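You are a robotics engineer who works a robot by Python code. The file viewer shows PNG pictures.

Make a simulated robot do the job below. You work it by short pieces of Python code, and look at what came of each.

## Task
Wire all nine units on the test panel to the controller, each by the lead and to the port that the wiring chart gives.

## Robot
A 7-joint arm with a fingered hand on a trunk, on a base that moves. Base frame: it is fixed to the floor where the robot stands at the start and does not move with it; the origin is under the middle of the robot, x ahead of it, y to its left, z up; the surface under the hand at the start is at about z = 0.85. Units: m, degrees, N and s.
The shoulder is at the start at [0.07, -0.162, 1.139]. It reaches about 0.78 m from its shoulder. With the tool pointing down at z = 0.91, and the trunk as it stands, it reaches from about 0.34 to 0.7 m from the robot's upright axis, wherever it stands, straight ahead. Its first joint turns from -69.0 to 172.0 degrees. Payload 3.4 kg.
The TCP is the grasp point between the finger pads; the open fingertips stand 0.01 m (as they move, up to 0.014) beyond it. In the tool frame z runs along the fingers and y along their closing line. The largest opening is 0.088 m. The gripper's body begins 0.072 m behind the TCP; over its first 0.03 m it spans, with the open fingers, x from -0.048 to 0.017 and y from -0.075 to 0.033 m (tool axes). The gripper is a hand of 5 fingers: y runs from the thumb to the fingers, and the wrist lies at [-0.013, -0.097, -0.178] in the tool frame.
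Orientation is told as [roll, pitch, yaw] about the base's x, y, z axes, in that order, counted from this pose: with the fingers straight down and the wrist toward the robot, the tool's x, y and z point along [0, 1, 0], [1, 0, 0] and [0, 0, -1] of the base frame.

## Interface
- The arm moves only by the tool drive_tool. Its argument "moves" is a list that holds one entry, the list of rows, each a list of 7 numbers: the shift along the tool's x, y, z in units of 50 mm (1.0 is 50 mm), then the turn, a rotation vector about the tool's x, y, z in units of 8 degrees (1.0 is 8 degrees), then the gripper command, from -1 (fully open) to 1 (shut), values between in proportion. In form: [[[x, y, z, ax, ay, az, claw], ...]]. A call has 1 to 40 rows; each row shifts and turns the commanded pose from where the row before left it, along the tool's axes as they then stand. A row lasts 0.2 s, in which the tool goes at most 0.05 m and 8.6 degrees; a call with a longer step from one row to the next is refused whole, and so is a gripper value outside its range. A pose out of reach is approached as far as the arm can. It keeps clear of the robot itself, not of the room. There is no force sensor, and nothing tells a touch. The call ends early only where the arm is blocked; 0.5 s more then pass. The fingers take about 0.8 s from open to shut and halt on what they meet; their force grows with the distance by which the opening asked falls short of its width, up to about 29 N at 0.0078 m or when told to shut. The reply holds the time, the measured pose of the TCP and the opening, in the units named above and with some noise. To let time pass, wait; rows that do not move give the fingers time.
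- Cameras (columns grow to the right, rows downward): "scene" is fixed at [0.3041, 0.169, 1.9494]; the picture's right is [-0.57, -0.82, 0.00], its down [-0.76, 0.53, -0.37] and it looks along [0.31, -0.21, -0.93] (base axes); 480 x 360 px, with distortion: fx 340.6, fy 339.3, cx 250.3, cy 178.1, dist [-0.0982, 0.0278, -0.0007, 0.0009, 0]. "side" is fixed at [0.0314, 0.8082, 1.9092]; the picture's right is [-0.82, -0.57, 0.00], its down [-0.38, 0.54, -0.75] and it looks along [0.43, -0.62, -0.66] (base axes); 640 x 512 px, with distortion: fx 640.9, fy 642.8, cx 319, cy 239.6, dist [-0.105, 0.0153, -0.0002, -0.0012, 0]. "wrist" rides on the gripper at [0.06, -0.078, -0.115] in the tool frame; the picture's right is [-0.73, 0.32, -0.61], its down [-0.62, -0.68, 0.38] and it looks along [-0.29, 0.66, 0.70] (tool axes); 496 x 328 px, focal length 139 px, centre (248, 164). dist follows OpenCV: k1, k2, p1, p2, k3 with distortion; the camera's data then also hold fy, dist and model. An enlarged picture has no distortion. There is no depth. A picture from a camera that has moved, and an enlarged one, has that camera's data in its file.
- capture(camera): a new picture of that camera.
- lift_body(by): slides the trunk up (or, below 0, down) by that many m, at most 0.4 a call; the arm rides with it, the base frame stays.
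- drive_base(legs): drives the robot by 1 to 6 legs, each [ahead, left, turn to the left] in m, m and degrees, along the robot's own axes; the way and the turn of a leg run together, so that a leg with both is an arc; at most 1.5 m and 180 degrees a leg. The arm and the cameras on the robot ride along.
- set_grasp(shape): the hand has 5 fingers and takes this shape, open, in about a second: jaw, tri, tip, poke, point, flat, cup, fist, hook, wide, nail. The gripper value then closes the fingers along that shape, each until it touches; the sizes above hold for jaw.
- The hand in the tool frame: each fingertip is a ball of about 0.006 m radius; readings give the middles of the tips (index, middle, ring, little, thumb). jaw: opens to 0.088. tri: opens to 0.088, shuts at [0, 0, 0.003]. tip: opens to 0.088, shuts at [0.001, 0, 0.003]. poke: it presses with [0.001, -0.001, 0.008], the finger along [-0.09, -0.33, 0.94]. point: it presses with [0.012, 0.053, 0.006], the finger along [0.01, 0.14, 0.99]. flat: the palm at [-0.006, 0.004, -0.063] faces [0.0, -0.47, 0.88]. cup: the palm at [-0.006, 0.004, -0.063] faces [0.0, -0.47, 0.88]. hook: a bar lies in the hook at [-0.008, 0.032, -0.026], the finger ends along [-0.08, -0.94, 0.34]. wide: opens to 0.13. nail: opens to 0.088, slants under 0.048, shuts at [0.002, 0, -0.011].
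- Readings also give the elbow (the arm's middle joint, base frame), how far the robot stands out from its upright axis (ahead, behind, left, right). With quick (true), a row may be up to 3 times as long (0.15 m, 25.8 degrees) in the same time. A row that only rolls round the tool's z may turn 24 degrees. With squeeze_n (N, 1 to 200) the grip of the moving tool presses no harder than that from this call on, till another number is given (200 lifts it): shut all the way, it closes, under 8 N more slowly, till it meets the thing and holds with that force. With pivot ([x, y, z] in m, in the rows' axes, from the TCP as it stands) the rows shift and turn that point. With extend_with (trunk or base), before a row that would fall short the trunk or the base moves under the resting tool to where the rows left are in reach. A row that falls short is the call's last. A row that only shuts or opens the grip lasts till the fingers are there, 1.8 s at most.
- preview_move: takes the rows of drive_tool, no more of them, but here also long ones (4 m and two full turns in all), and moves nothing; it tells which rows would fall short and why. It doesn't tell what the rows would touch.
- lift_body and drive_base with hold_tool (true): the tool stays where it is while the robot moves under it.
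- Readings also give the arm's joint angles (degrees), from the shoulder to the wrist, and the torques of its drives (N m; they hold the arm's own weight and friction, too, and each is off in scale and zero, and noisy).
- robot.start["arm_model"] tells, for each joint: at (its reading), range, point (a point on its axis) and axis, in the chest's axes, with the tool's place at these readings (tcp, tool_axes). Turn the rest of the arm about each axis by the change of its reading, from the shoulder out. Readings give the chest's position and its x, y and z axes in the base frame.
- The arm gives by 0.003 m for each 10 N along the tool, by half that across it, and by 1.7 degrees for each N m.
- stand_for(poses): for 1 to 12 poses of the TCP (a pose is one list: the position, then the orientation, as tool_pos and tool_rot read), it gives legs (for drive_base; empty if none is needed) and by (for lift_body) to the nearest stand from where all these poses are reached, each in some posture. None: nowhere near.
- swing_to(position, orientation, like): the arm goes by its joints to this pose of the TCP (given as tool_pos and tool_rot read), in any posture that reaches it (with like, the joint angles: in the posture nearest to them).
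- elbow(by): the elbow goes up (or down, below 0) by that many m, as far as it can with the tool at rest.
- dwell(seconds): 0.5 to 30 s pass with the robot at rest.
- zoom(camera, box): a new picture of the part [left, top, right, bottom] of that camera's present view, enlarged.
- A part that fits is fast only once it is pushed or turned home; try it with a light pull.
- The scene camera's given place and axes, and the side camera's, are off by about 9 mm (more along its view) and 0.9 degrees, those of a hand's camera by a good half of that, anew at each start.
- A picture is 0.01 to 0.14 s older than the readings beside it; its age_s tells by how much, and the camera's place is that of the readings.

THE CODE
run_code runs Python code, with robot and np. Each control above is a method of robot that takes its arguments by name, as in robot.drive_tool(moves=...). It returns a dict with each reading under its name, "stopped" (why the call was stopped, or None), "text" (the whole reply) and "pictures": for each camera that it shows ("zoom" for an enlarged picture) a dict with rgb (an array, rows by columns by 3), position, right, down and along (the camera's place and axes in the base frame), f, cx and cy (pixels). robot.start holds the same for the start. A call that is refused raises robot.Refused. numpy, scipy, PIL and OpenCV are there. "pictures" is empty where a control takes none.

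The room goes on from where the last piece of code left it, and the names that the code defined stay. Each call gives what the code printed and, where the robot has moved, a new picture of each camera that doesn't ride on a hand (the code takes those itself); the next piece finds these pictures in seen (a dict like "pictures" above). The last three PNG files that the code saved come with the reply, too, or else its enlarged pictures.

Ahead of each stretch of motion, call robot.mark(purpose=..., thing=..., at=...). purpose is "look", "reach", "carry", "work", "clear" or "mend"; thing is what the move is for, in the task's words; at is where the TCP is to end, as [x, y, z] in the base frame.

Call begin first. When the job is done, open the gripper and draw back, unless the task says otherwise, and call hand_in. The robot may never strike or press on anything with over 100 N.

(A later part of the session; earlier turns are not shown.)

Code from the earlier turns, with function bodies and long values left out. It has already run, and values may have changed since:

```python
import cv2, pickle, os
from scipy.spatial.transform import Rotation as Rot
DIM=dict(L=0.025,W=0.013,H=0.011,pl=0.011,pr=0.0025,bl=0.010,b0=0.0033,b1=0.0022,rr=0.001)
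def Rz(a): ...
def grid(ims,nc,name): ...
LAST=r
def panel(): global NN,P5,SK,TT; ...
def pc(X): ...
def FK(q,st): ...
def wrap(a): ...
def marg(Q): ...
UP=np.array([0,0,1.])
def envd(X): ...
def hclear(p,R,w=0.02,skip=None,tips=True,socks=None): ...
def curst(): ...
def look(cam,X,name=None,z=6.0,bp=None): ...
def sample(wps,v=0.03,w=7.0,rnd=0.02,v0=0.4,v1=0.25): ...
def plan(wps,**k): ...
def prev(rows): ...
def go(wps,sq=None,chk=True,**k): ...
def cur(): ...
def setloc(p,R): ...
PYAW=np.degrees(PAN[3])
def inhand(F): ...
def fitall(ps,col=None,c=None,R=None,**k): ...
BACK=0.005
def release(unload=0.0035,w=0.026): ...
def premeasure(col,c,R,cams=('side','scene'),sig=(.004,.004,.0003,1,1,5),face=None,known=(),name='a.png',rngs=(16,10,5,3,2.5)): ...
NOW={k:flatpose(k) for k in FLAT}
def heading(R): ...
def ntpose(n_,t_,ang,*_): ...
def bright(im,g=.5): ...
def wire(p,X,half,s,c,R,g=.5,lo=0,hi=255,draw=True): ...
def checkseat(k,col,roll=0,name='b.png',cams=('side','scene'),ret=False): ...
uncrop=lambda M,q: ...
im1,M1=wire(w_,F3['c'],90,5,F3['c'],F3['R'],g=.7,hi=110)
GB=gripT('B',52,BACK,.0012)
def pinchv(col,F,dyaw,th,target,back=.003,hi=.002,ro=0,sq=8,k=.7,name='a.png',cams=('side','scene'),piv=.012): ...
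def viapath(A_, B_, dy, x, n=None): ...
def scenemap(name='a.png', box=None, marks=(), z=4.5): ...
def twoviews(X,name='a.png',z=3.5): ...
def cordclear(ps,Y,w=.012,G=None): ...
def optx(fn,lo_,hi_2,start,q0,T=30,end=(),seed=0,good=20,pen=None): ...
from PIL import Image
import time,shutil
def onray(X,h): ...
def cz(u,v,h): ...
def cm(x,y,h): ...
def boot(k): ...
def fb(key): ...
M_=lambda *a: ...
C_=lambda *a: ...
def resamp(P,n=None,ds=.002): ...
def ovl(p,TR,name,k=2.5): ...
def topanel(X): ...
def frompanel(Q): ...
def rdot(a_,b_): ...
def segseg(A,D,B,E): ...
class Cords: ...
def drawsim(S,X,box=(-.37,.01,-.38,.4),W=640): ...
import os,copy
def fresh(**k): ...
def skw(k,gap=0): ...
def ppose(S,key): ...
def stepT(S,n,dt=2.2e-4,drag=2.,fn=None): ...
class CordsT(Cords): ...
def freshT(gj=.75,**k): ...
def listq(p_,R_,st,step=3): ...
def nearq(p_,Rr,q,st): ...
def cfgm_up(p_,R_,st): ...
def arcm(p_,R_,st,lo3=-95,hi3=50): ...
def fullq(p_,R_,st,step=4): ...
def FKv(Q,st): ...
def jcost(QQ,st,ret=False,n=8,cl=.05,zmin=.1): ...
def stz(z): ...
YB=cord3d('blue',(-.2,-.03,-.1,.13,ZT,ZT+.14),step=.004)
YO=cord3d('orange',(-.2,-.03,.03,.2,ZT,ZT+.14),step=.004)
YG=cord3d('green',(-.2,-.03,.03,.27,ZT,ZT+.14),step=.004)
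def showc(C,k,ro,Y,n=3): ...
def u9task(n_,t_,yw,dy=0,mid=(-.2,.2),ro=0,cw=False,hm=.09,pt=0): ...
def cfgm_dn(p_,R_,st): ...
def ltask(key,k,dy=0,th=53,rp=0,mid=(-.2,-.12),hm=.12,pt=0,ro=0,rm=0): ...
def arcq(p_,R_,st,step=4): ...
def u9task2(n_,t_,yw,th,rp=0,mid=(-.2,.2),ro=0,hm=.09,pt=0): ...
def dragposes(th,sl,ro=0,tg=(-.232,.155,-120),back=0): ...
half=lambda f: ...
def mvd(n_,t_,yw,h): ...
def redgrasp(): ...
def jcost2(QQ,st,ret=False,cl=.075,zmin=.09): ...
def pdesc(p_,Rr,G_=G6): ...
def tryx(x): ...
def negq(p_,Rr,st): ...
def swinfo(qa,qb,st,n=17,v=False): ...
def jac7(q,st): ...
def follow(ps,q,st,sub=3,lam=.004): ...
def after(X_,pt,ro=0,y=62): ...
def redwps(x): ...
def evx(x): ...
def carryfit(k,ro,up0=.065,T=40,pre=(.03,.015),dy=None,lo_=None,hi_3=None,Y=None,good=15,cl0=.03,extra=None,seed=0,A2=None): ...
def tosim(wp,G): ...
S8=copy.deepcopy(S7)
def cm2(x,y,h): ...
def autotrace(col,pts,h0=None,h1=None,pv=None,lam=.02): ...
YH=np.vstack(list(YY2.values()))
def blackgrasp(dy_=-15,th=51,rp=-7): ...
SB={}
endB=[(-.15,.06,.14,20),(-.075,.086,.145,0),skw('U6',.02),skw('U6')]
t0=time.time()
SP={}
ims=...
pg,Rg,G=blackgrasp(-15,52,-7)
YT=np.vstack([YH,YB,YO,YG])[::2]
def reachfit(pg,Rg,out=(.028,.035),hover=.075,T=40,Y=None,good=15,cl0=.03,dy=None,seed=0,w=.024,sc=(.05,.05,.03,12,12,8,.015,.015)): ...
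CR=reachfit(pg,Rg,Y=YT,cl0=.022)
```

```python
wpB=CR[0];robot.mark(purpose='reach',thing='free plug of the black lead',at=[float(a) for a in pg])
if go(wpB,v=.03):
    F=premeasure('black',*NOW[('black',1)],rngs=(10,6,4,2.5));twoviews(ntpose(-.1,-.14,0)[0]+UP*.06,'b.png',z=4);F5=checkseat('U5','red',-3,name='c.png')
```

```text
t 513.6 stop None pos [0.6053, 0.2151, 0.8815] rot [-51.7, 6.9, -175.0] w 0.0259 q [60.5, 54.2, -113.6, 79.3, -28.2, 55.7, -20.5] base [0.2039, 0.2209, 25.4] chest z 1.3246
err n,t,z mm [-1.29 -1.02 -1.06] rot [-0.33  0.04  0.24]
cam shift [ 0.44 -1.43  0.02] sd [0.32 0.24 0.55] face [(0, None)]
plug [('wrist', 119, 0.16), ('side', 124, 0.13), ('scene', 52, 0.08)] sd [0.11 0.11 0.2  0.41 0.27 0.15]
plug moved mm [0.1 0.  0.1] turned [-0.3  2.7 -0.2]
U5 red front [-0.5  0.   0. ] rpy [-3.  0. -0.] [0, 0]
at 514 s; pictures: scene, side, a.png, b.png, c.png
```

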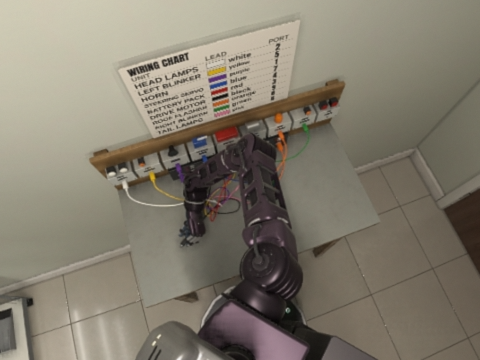

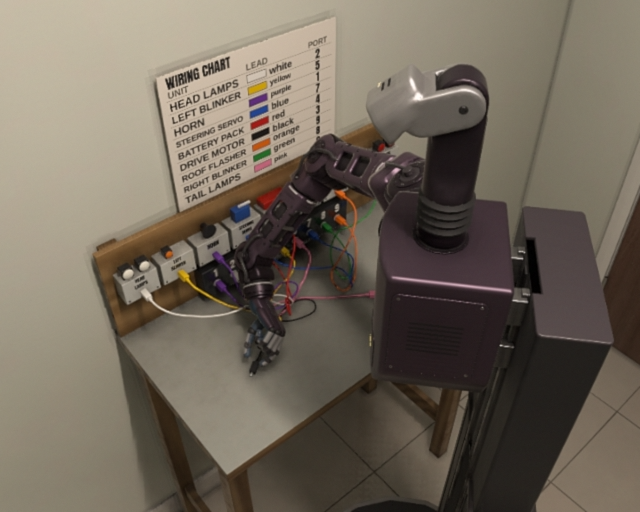

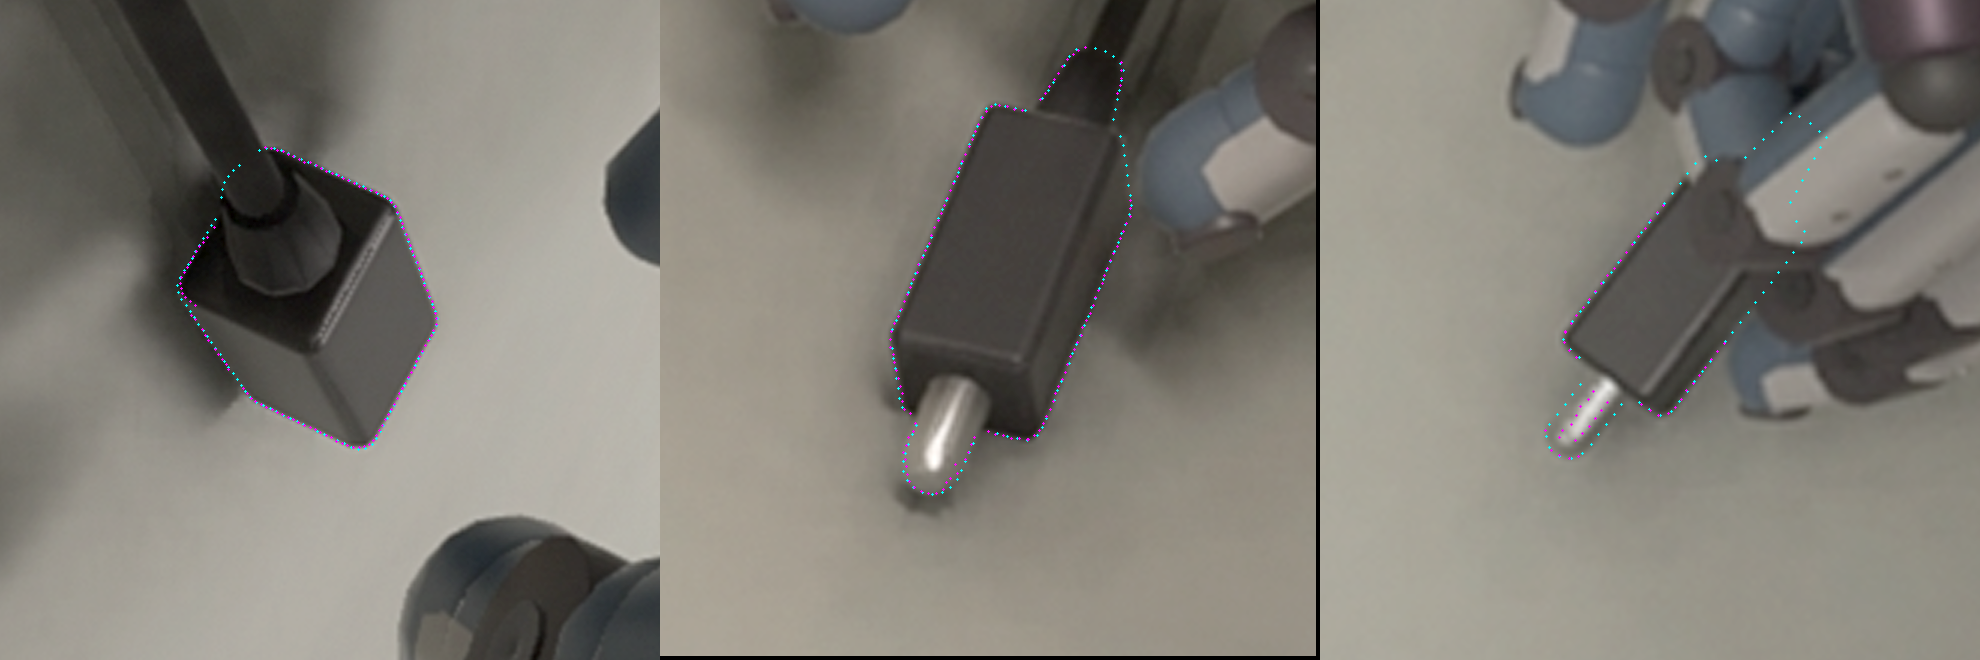

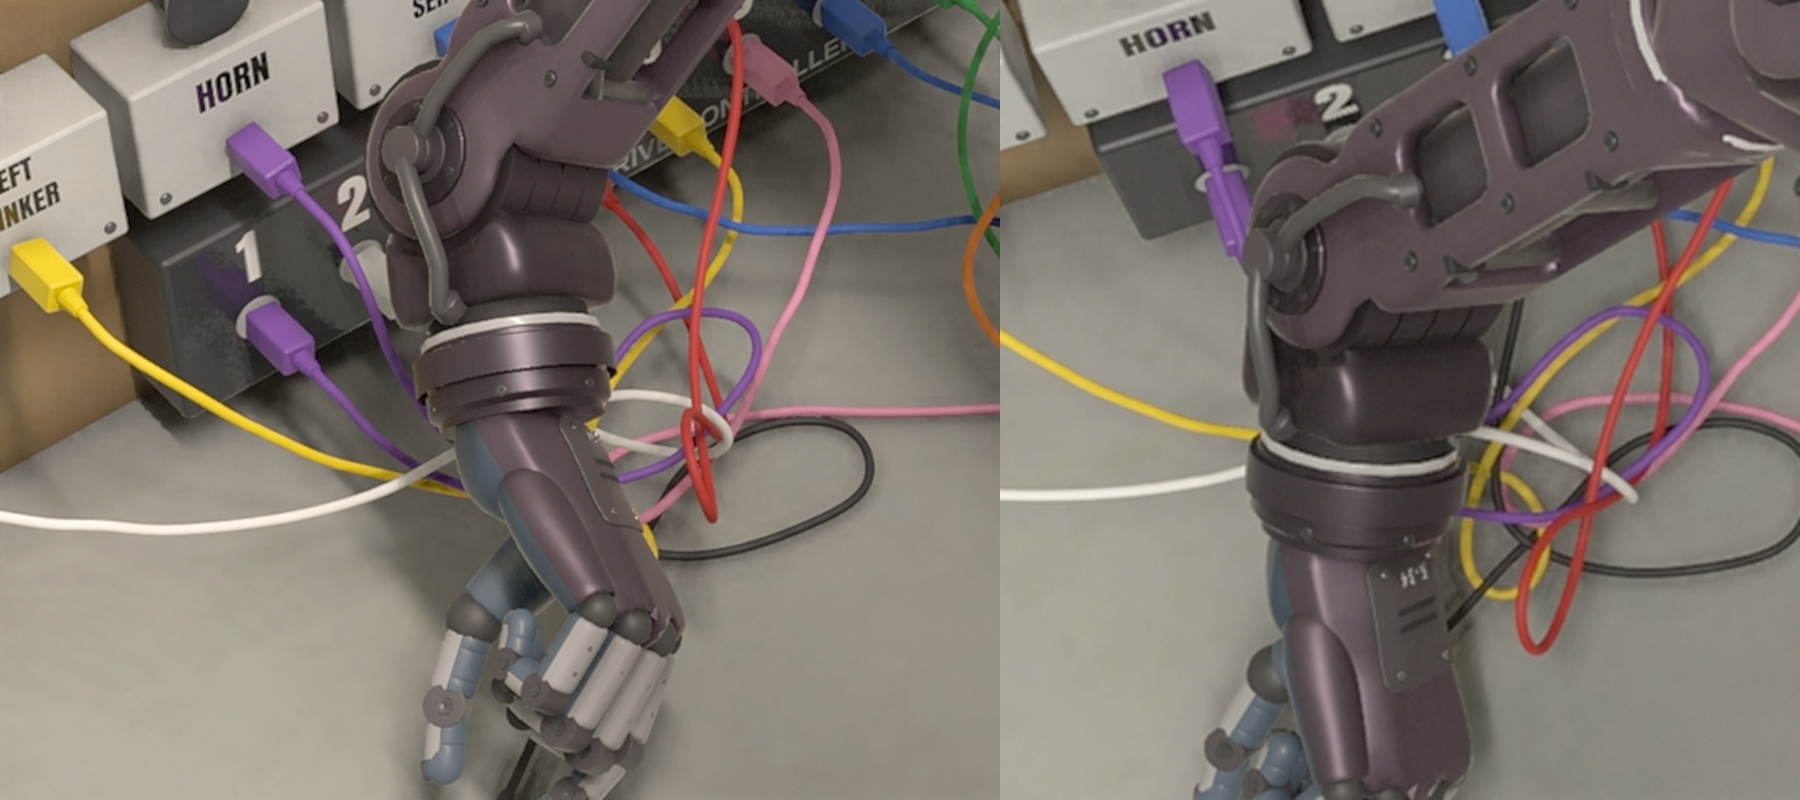

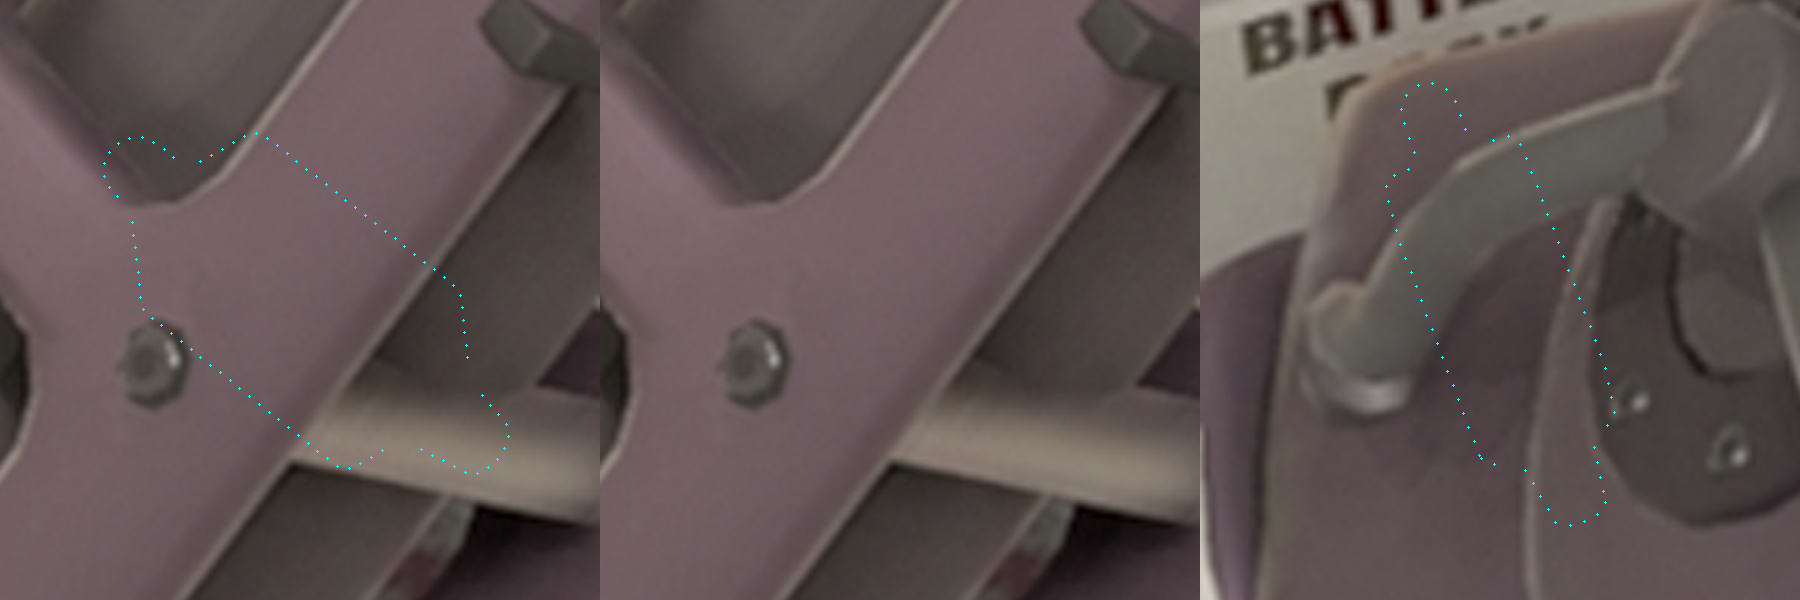

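```python
pg,Rg,G,F2=pinchv('black',F,-15,52,wpB[-1],back=BACK,hi=.0019,ro=-7,piv=.005)
print(pc(F2['c']).round(4),Rot.from_matrix(Rz(-PYAW)@F2['R']).as_euler('xyz',degrees=True).round(1));w_=robot.capture(camera='wrist')['pictures']['wrist'];Image.fromarray(bright(cv2.resize(w_['rgb'],None,fx=2.5,fy=2.5,interpolation=cv2.INTER_CUBIC),.7)).save('b.png')
```

```text
t 517.5 stop None pos [0.6038, 0.2142, 0.8618] rot [-52.2, 7.1, -175.5] w 0.011 q [56.8, 52.1, -112.2, 74.9, -26.8, 55.9, -23.8] base [0.2039, 0.2209, 25.4] chest z 1.3246
tips [0.0004, 0.0094, 0.0033] [-0.0001, -0.0127, 0.0023]
  guess score 137 yaw 118.9 [-0.2123 -0.2314  0.8594]
  guess score 135 yaw 119.1 [-0.2123 -0.2314  0.8594]
  guess score 133 yaw 119.3 [-0.2122 -0.2314  0.8594]
in hand vs usual mm [-2.  -1.4 -2. ] turned [ 1.5 -1.3  9.2]
[-0.2123 -0.2314  0.8594] [ -5.6  -0.2 118.9]
at 518 s; pictures: scene, side, a.png, b.png
```

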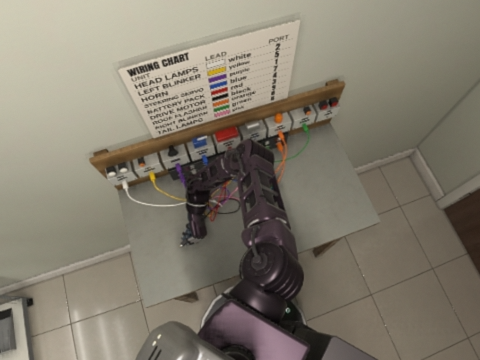

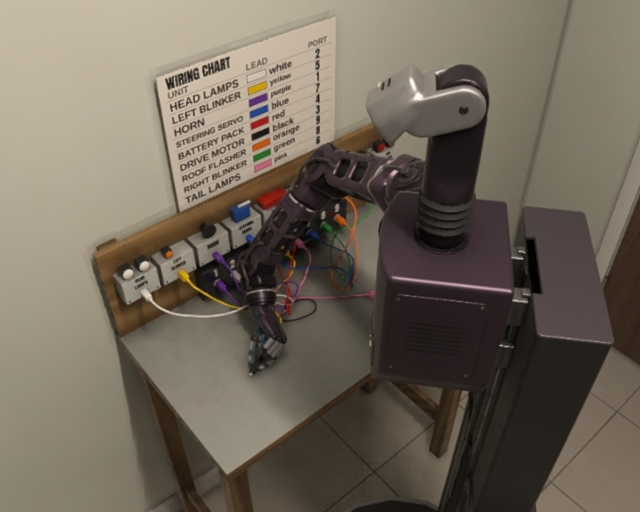

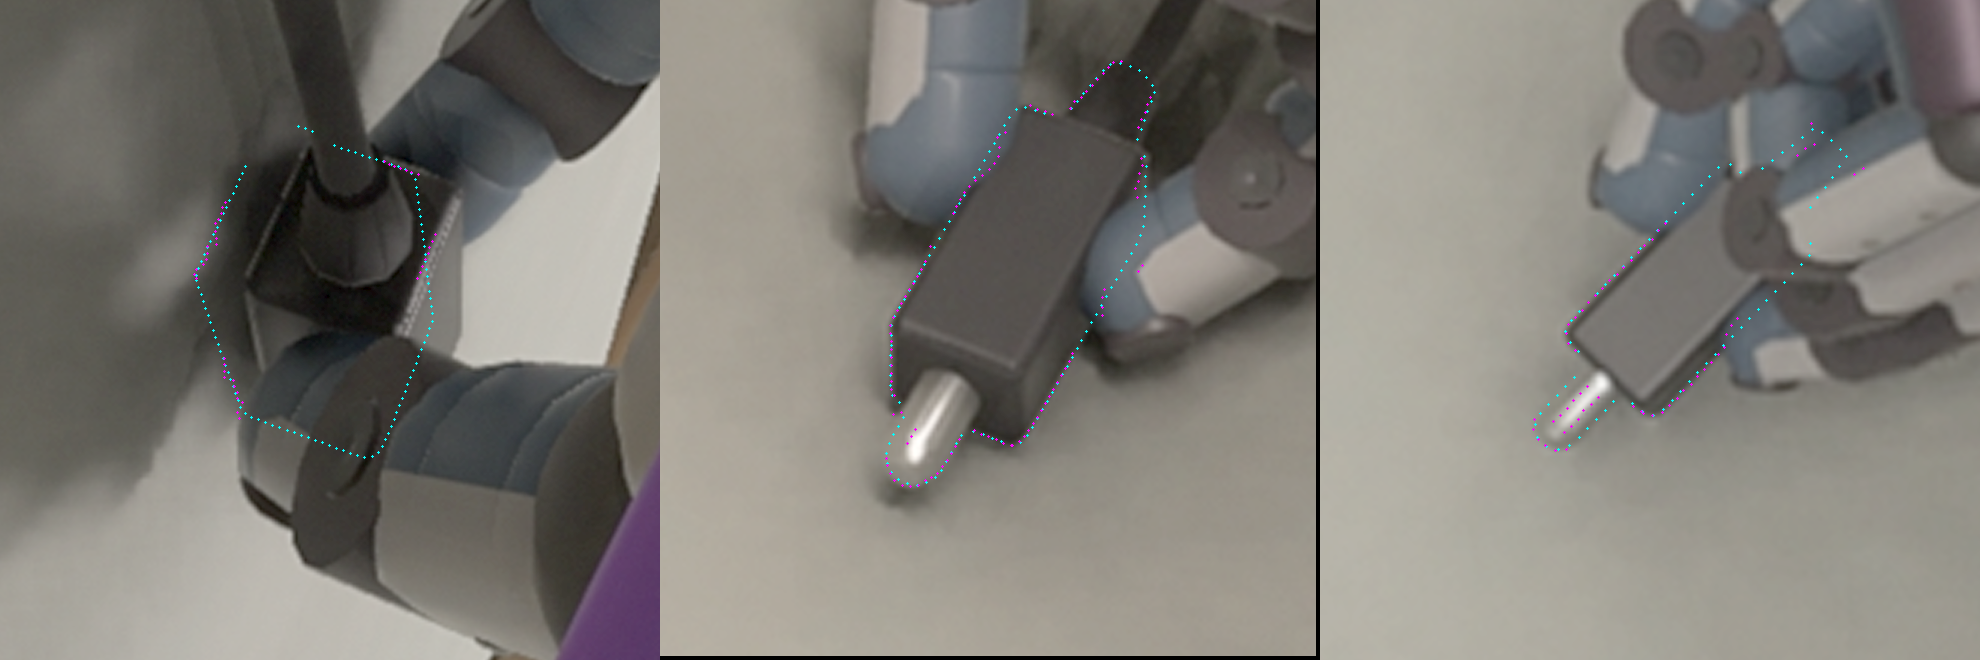

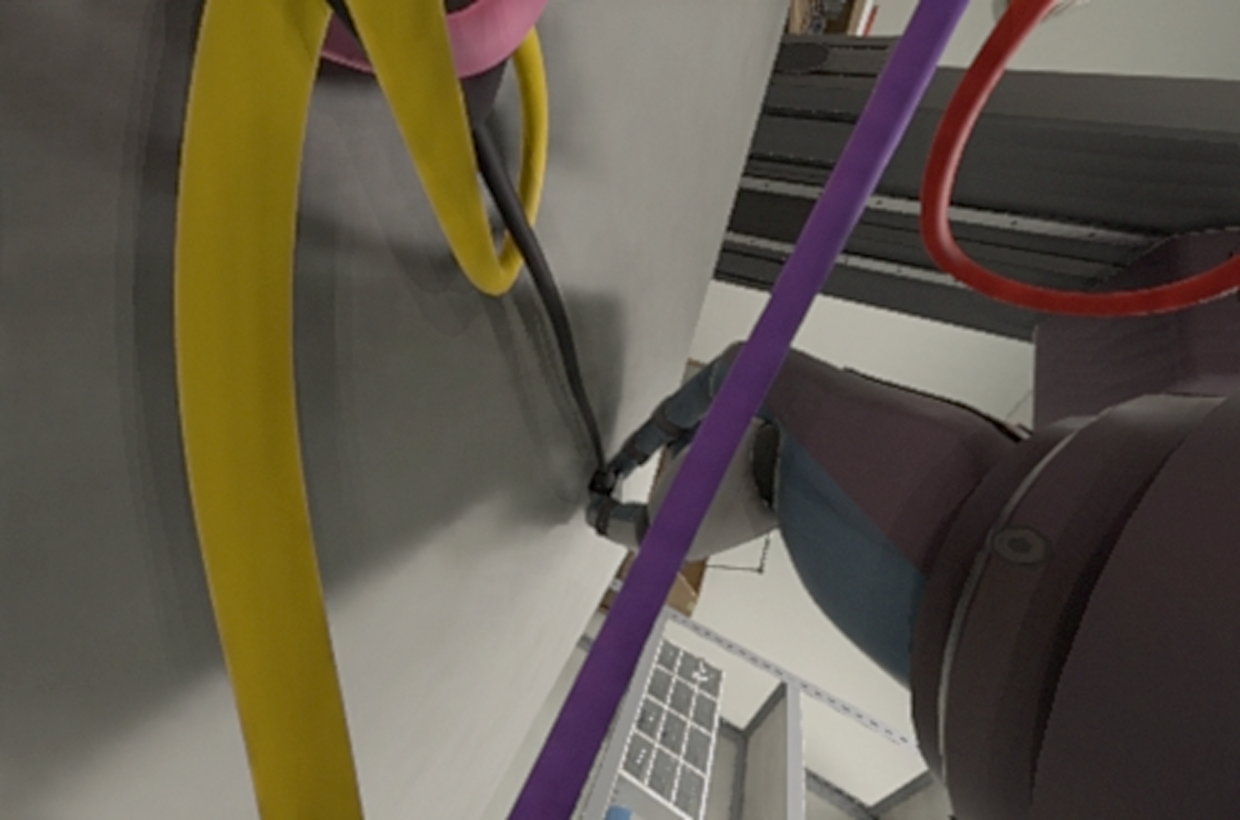

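```python
def gridview(F,name='a.png',hi=130,g=.6,ip=0,half=75,s=7):
    global M1
    im,M1=wire(F['ps'][ip],F['c'],half,s,F['c'],F['R'],g=g,hi=hi);im=im.copy()
    for x in range(0,im.shape[0],100):cv2.putText(im,str(x),(x,12),0,.4,(255,255,0));cv2.putText(im,str(x),(0,x),0,.4,(255,255,0))
    Image.fromarray(im).save(name)
ps=[look('wrist',F2['c'],z=5)]+[look(cm_,F2['c']) for cm_ in ('side','scene')]
Ff=fitall(ps[1:],'black',F2['c'],F2['R'],sig=(.001,.001,.001,5,4,4),rngs=(5,3,2.5),front=1);Ff['ps']=ps;print(pc(Ff['c']).round(4),Rot.from_matrix(Rz(-PYAW)@Ff['R']).as_euler('xyz',degrees=True).round(1));gridview(Ff)
```

```text
plug [('side', 104, 0.28), ('scene', 84, 0.41)] sd [0.13 0.13 0.25 0.7  0.65 0.28]
[-0.2124 -0.2314  0.8596] [ -5.3   0.1 118.8]
at 518 s; pictures: a.png
```

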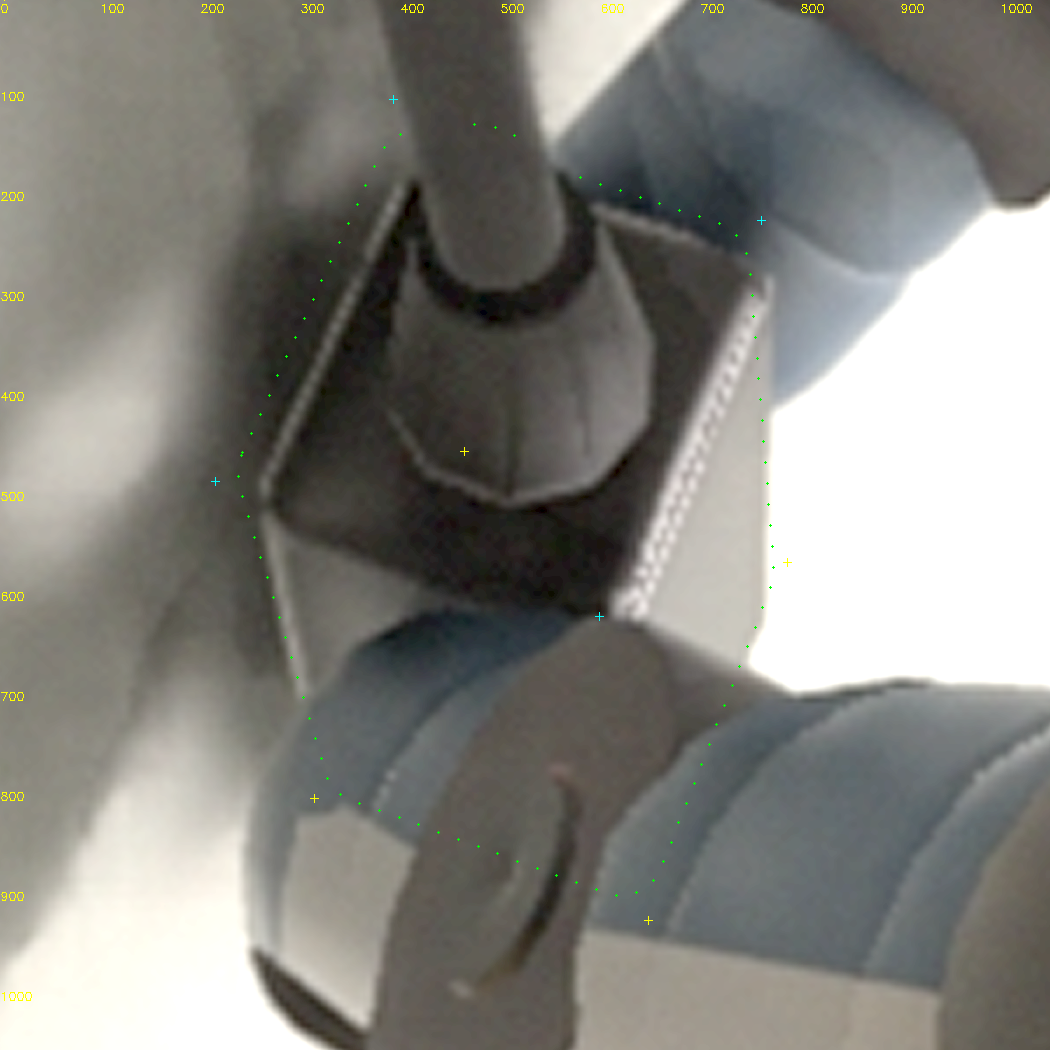

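```python
import inspect
ps=Ff['ps'];gridview(Ff,'b.png')
L=DIM['L'];bl=DIM['bl']
Xb1=np.array([-L/2-bl,0,0]);Xb0=np.array([-L/2,0,0])
pts=[(ps[0],Xb1,uncrop(M1,(503,243))),(ps[0],Xb0,uncrop(M1,(517,375)))]
F=fitall(ps,'black',Ff['c'],Ff['R'],pts=pts*2,rngs=(4,2.5),sig=(.002,.002,.0005,4,2,5));F['ps']=ps
print(ntpose(F) if False else pc(F['c']),Rot.from_matrix(Rz(-PYAW)@F['R']).as_euler('xyz',degrees=True))
gridview(F,'a.png')
```

```text
cam shift [ 1.04 -2.71  0.11] sd [0.33 0.26 0.77] face [(0, None)]
plug [('wrist', 71, 0.33), ('side', 104, 0.21), ('scene', 59, 0.37)] sd [0.12 0.13 0.23 0.55 0.25 0.2 ]
[-0.2125 -0.2315  0.8598] [ -5.8178   1.2974 118.3409]
at 518 s; pictures: b.png, a.png
```

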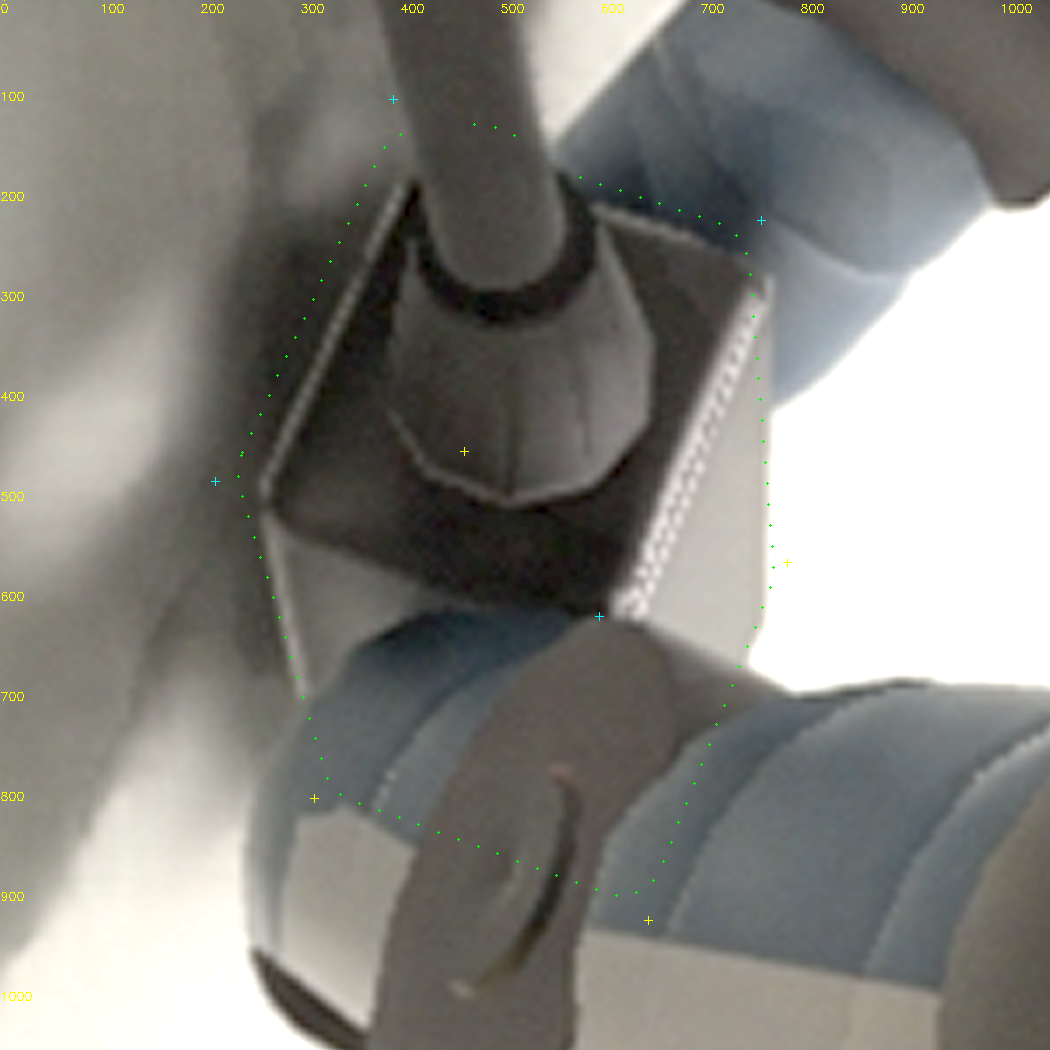

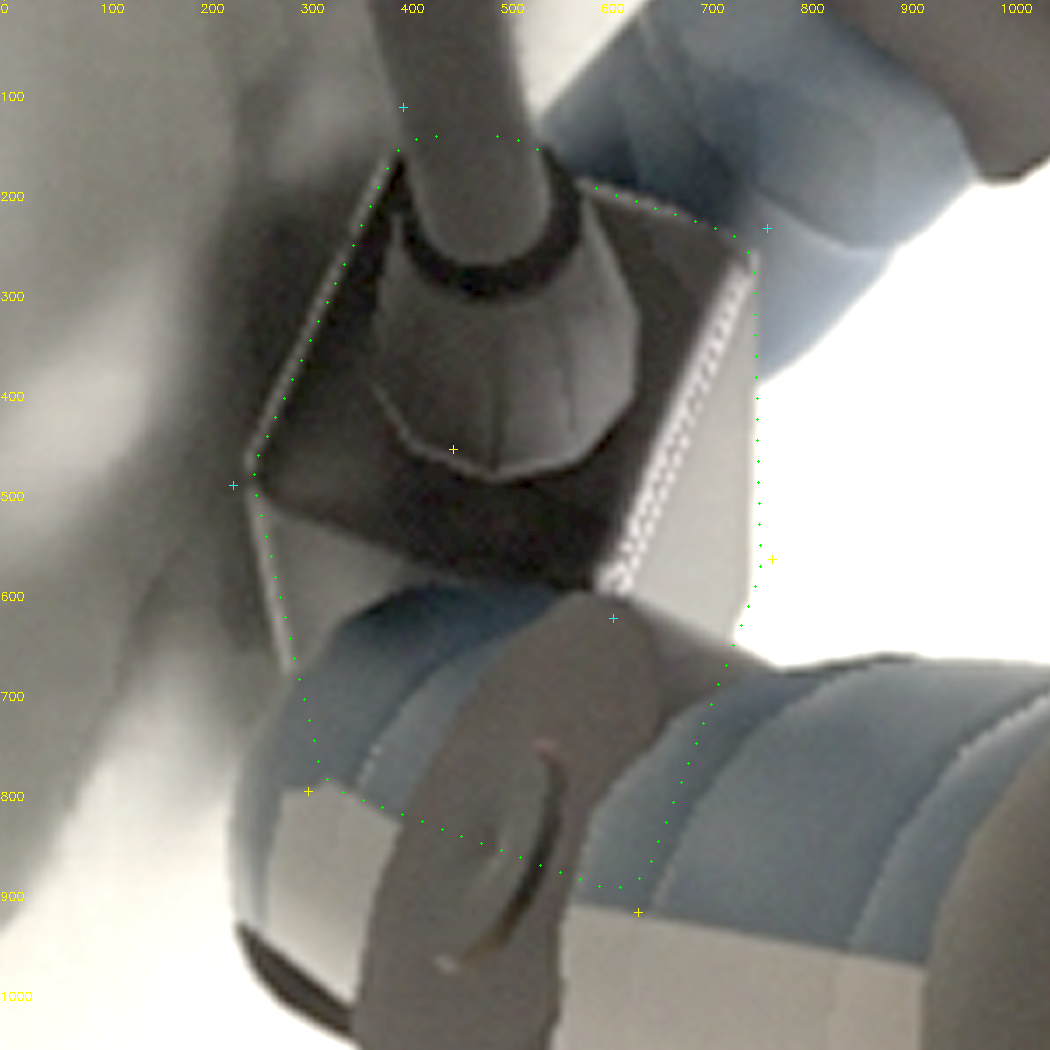

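```python
G=inhand(F);setloc(*F['tool']);Fb0=F
print('vs usual',((G[0]-GB[0])@GB[1]*1e3).round(1),Rot.from_matrix(GB[1].T@G[1]).as_euler('xyz',degrees=True).round(1))
print(LAST['fingertips'][0],LAST['fingertips'][4],LAST['opening'] if 'opening' in LAST else LAST.keys())
C=carryfit('U6',0,Y=YT,T=45)
for c_ in C[:1]:
    for w in c_: print(pdesc(w,G) if False else np.round(topanel(w[0]+w[1]@G[0]),3),round(heading(w[1]),1))
scenemap('a.png',(-0.40,0.05,-0.42,0.42))
```

```text
vs usual [1.  0.6 0.4] [1.2 0.2 8.9]
[0.0004, 0.0094, 0.0033] [-0.0001, -0.0127, 0.0023] dict_keys(['stopped', 'text', 't', 'tool_pos', 'tool_rot', 'width', 'shape', 'fingertips', 'joint angles', 'joint torques', 'elbow', "joints allow a turn about the tool's z of", 'trunk travel left (down, up)', 'robot x, y, heading', 'stands out', 'chest position', 'chest axes', 'pictures'])
[ 0.666 20.573  0.038  0.019  0.442] [  42.  102. -107.  102.   96.   35.  -71.] [  0.005  -0.004   0.013   3.633  11.353 -12.029  -0.016  -0.031] every row is in reach
[ 0.644 21.758  0.033  0.015  0.442] [  64.  105. -123.  102.   92.   28.  -72.] [ 0.013 -0.007  0.014  3.488 13.276 -9.13  -0.011 -0.028] every row is in reach
[ 0.635 20.321  0.038  0.016  0.443] [ 30. 102. -98. 102.  97.  38. -70.] [-0.001 -0.013  0.013  1.872 12.329 -8.662 -0.016 -0.027] every row is in reach
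[[-0.213 -0.231  0.072]] 134.7
[[-0.203 -0.221  0.087]] 109.7
[[-0.183 -0.186  0.101]] 87.7
[[-0.157 -0.135  0.113]] 68.7
[[-0.128 -0.076  0.124]] 52.8
[[-0.101 -0.017  0.133]] 40.1
[[-0.078  0.035  0.14 ]] 30.3
[[-0.064  0.072  0.146]] 23.3
[[-0.062  0.086  0.15 ]] 18.9
[[-0.044  0.086  0.137]] 18.9
[[-0.032  0.086  0.135]] 18.9
at 518 s; pictures: scene, side, a.png
```

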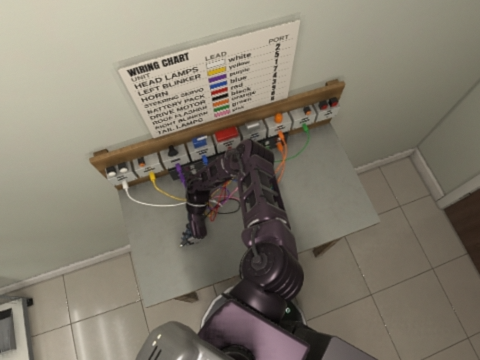

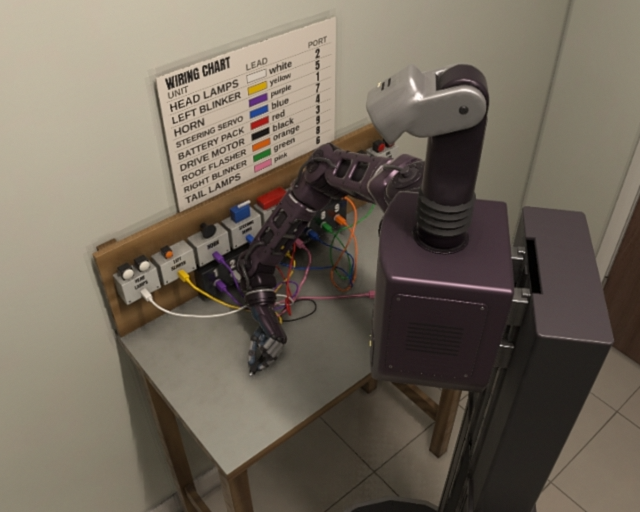

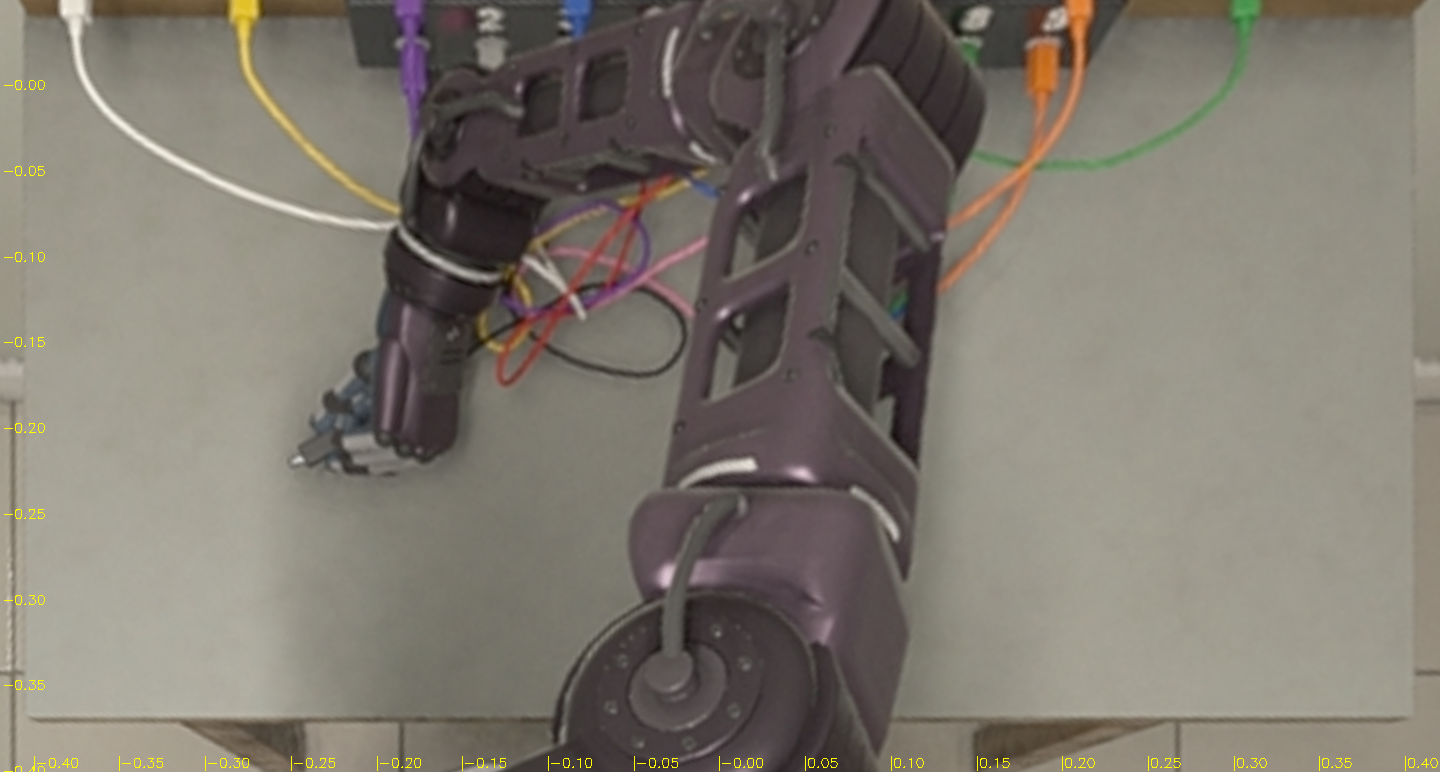

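```python
print(YT.shape, topanel(YT).min(0),topanel(YT).max(0))
p,R_=cur()
ps_=sample([(p,R_,0)]+C[0],v=.02,w=5)
for a_,b_,g_ in ps_[::2]:
    c=a_+b_@G[0];Rp=b_@G[1];P_=np.array([c+Rp[:,0]*s for s in np.linspace(-.022,.023,10)])
    d=np.linalg.norm(P_[:,None]-YT[None],axis=2);i=np.unravel_index(d.argmin(),d.shape)
    print(topanel(c).round(3),round(d.min(),3),topanel(YT[i[1]]).round(3),cordclear([(a_,b_,g_)],YT,.012))
```

```text
(2669, 3) [-0.2    -0.3435  0.    ] [-0.032  0.226  0.136]
[[-0.213 -0.231  0.018]] 0.094 [[-0.147 -0.137  0.008]] (np.float64(0.0015), 21, 0)
[[-0.213 -0.231  0.054]] 0.091 [[-0.192 -0.124  0.074]] (np.float64(0.0199), 21, 0)
[[-0.21  -0.228  0.077]] 0.083 [[-0.19  -0.126  0.08 ]] (np.float64(0.0236), 22, 0)
[[-0.206 -0.224  0.083]] 0.078 [[-0.19  -0.126  0.08 ]] (np.float64(0.0211), 22, 0)
[[-0.2   -0.216  0.089]] 0.07 [[-0.187 -0.126  0.085]] (np.float64(0.0303), 22, 0)
[[-0.191 -0.201  0.096]] 0.055 [[-0.187 -0.126  0.085]] (np.float64(0.0401), 8, 0)
[[-0.181 -0.182  0.102]] 0.04 [[-0.183 -0.124  0.089]] (np.float64(0.0338), 22, 0)
[[-0.168 -0.157  0.108]] 0.024 [[-0.178 -0.122  0.091]] (np.float64(0.0162), 22, 0)
[[-0.154 -0.128  0.115]] 0.028 [[-0.173 -0.119  0.09 ]] (np.float64(0.0153), 22, 0)
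[[-0.137 -0.093  0.121]] 0.04 [[-0.128 -0.076  0.086]] (np.float64(0.0292), 22, 0)
[[-0.119 -0.057  0.127]] 0.026 [[-0.107 -0.052  0.103]] (np.float64(0.0232), 5, 0)
[[-0.103 -0.021  0.132]] 0.01 [[-0.084 -0.022  0.123]] (np.float64(0.0187), 0, 0)
[[-0.087  0.015  0.137]] 0.014 [[-0.061 -0.005  0.132]] (np.float64(0.0213), 0, 0)
[[-0.072  0.052  0.143]] 0.038 [[-0.12   0.082  0.136]] (np.float64(0.029), 6, 0)
[[-0.06   0.082  0.147]] 0.038 [[-0.116  0.09   0.132]] (np.float64(0.0339), 7, 0)
[[-0.039  0.086  0.136]] 0.049 [[-0.1    0.102  0.112]] (np.float64(0.0293), 8, 0)
at 518 s; pictures: none, as the robot has not moved
```

```python
import copy
print(type(S8),[k for k in S8.__dict__])
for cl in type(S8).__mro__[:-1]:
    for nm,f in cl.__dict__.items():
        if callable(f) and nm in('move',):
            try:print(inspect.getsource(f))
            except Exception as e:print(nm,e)
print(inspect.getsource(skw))
print(SB.keys(), S8.ix.keys())
Image.fromarray(np.hstack([drawsim(S8,S8.X),drawsim(SB['direct'],SB['direct'].X)])).save('a.png')
```

```text
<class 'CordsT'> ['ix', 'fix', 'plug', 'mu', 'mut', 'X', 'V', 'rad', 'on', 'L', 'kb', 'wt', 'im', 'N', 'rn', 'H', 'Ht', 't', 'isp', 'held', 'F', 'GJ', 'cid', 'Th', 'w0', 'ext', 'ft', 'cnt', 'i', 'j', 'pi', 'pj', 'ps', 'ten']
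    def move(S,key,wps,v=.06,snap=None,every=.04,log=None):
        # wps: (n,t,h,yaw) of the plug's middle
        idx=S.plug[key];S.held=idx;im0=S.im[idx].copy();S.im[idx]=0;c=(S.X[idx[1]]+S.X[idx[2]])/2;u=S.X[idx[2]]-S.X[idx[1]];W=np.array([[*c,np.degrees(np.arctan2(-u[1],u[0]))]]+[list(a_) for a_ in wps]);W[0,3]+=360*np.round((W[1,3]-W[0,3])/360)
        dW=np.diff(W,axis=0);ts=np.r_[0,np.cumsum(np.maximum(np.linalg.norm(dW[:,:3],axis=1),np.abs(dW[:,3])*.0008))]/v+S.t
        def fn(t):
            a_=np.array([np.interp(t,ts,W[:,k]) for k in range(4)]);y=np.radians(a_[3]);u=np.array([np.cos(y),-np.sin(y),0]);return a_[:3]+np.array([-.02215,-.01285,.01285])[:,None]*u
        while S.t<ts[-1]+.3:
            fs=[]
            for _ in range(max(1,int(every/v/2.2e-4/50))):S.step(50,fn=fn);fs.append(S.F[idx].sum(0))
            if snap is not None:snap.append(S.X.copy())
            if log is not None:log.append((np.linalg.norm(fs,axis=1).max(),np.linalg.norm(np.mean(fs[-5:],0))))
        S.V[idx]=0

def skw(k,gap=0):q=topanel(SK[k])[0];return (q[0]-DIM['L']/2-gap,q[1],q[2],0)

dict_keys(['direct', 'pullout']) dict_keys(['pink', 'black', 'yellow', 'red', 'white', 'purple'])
at 518 s; pictures: a.png
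```

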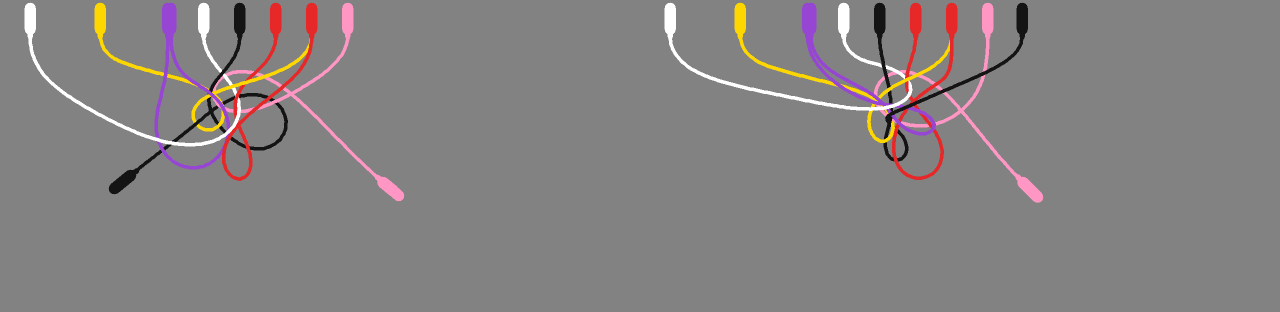

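```python
def ex(ps):
    cc=cordclear(ps[4:-5],YT,.012,G)[0]
    P_=np.array([topanel(a_+b_@G[0])[0] for a_,b_,g_ in ps]);i=np.abs(P_[:,1]+.125).argmin()
    return 400*max(0,.022-cc)+150*max(0,P_[i,0]+.195)
C=carryfit('U6',0,Y=YT,T=50,extra=ex)
for w in tosim(C[0],G):print(np.round(w,3))
ps_=sample([(p,R_,0)]+C[0],v=.02,w=5);print(cordclear(ps_[4:],YT,.012,G))
```

```text
[-3.947 11.262  0.058  0.036  0.472] [  75.  107. -130.  102.  -91.  -24.  108.] [-0.046 -0.019  0.044 10.814 10.968  0.371 -0.014  0.007] every row is in reach
[-5.739  9.971  0.06   0.042  0.48 ] [  88.  111. -137.  102.  -96.  -17.  109.] [-0.046 -0.036  0.052 12.035  7.563 -1.456 -0.012  0.001] every row is in reach
[-6.073  9.349  0.059  0.04   0.483] [  73.  106. -129.  102.  -90.  -25.  108.] [-0.053 -0.021  0.049  8.108 12.714  2.581 -0.018  0.008] every row is in reach
[ -0.213  -0.231   0.072 118.   ]
[-0.224 -0.195  0.1   99.   ]
[-0.22  -0.161  0.123 81.   ]
[-0.205 -0.127  0.141 65.   ]
[-0.18  -0.093  0.153 49.   ]
[-0.151 -0.056  0.16  35.   ]
[-0.119 -0.015  0.162 23.   ]
[-0.088  0.032  0.158 11.   ]
[-0.062  0.086  0.15  -0.   ]
[-0.044  0.086  0.137 -0.   ]
[-0.032  0.086  0.135 -0.   ]
(np.float64(0.0262), 22, 0)
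at 518 s; pictures: scene, side
```

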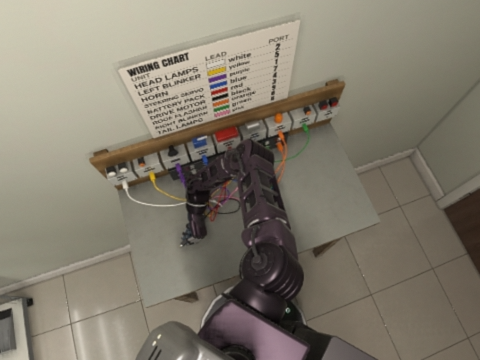

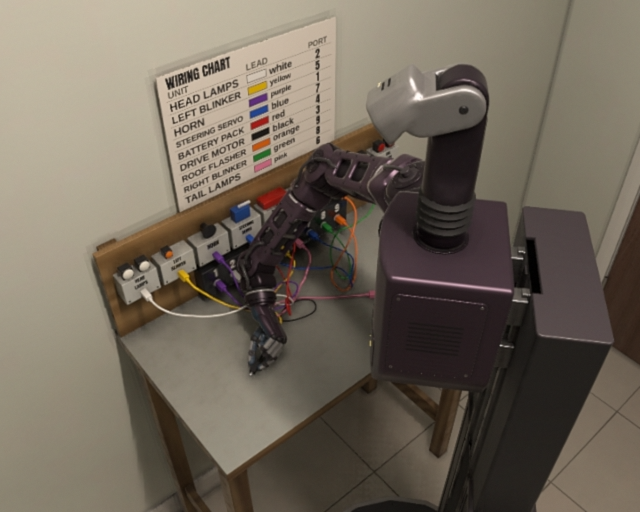

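```python
print(S8.plug.keys())
key=[k for k in S8.plug if 'black' in str(k)][-1];print(key)
S=copy.deepcopy(S8);lg=[];sn=[];t0=time.time()
S.move(key,tosim(C[0],G)+[skw('U6')],log=lg,snap=sn);print(time.time()-t0,np.round(lg,2).T)
SB['plan']=S
grid([drawsim(S,x) for x in sn[1::2][:6]],3,'a.png')
```

```text
dict_keys([('pink', 1), ('pink', 0), 'P3', ('black', 1), 'U2', 'P5', 'P4', ('red', 1), 'P2', 'U1', 'P1', 'U3'])
('black', 1)
24.29428768157959 [[0.17 0.19 0.2  0.21 0.22 0.22 0.24 0.22 0.24 0.25 0.27 0.27 0.24 0.21]
 [0.17 0.18 0.19 0.2  0.2  0.22 0.21 0.22 0.24 0.23 0.27 0.19 0.19 0.19]]
at 518 s; pictures: a.png
```

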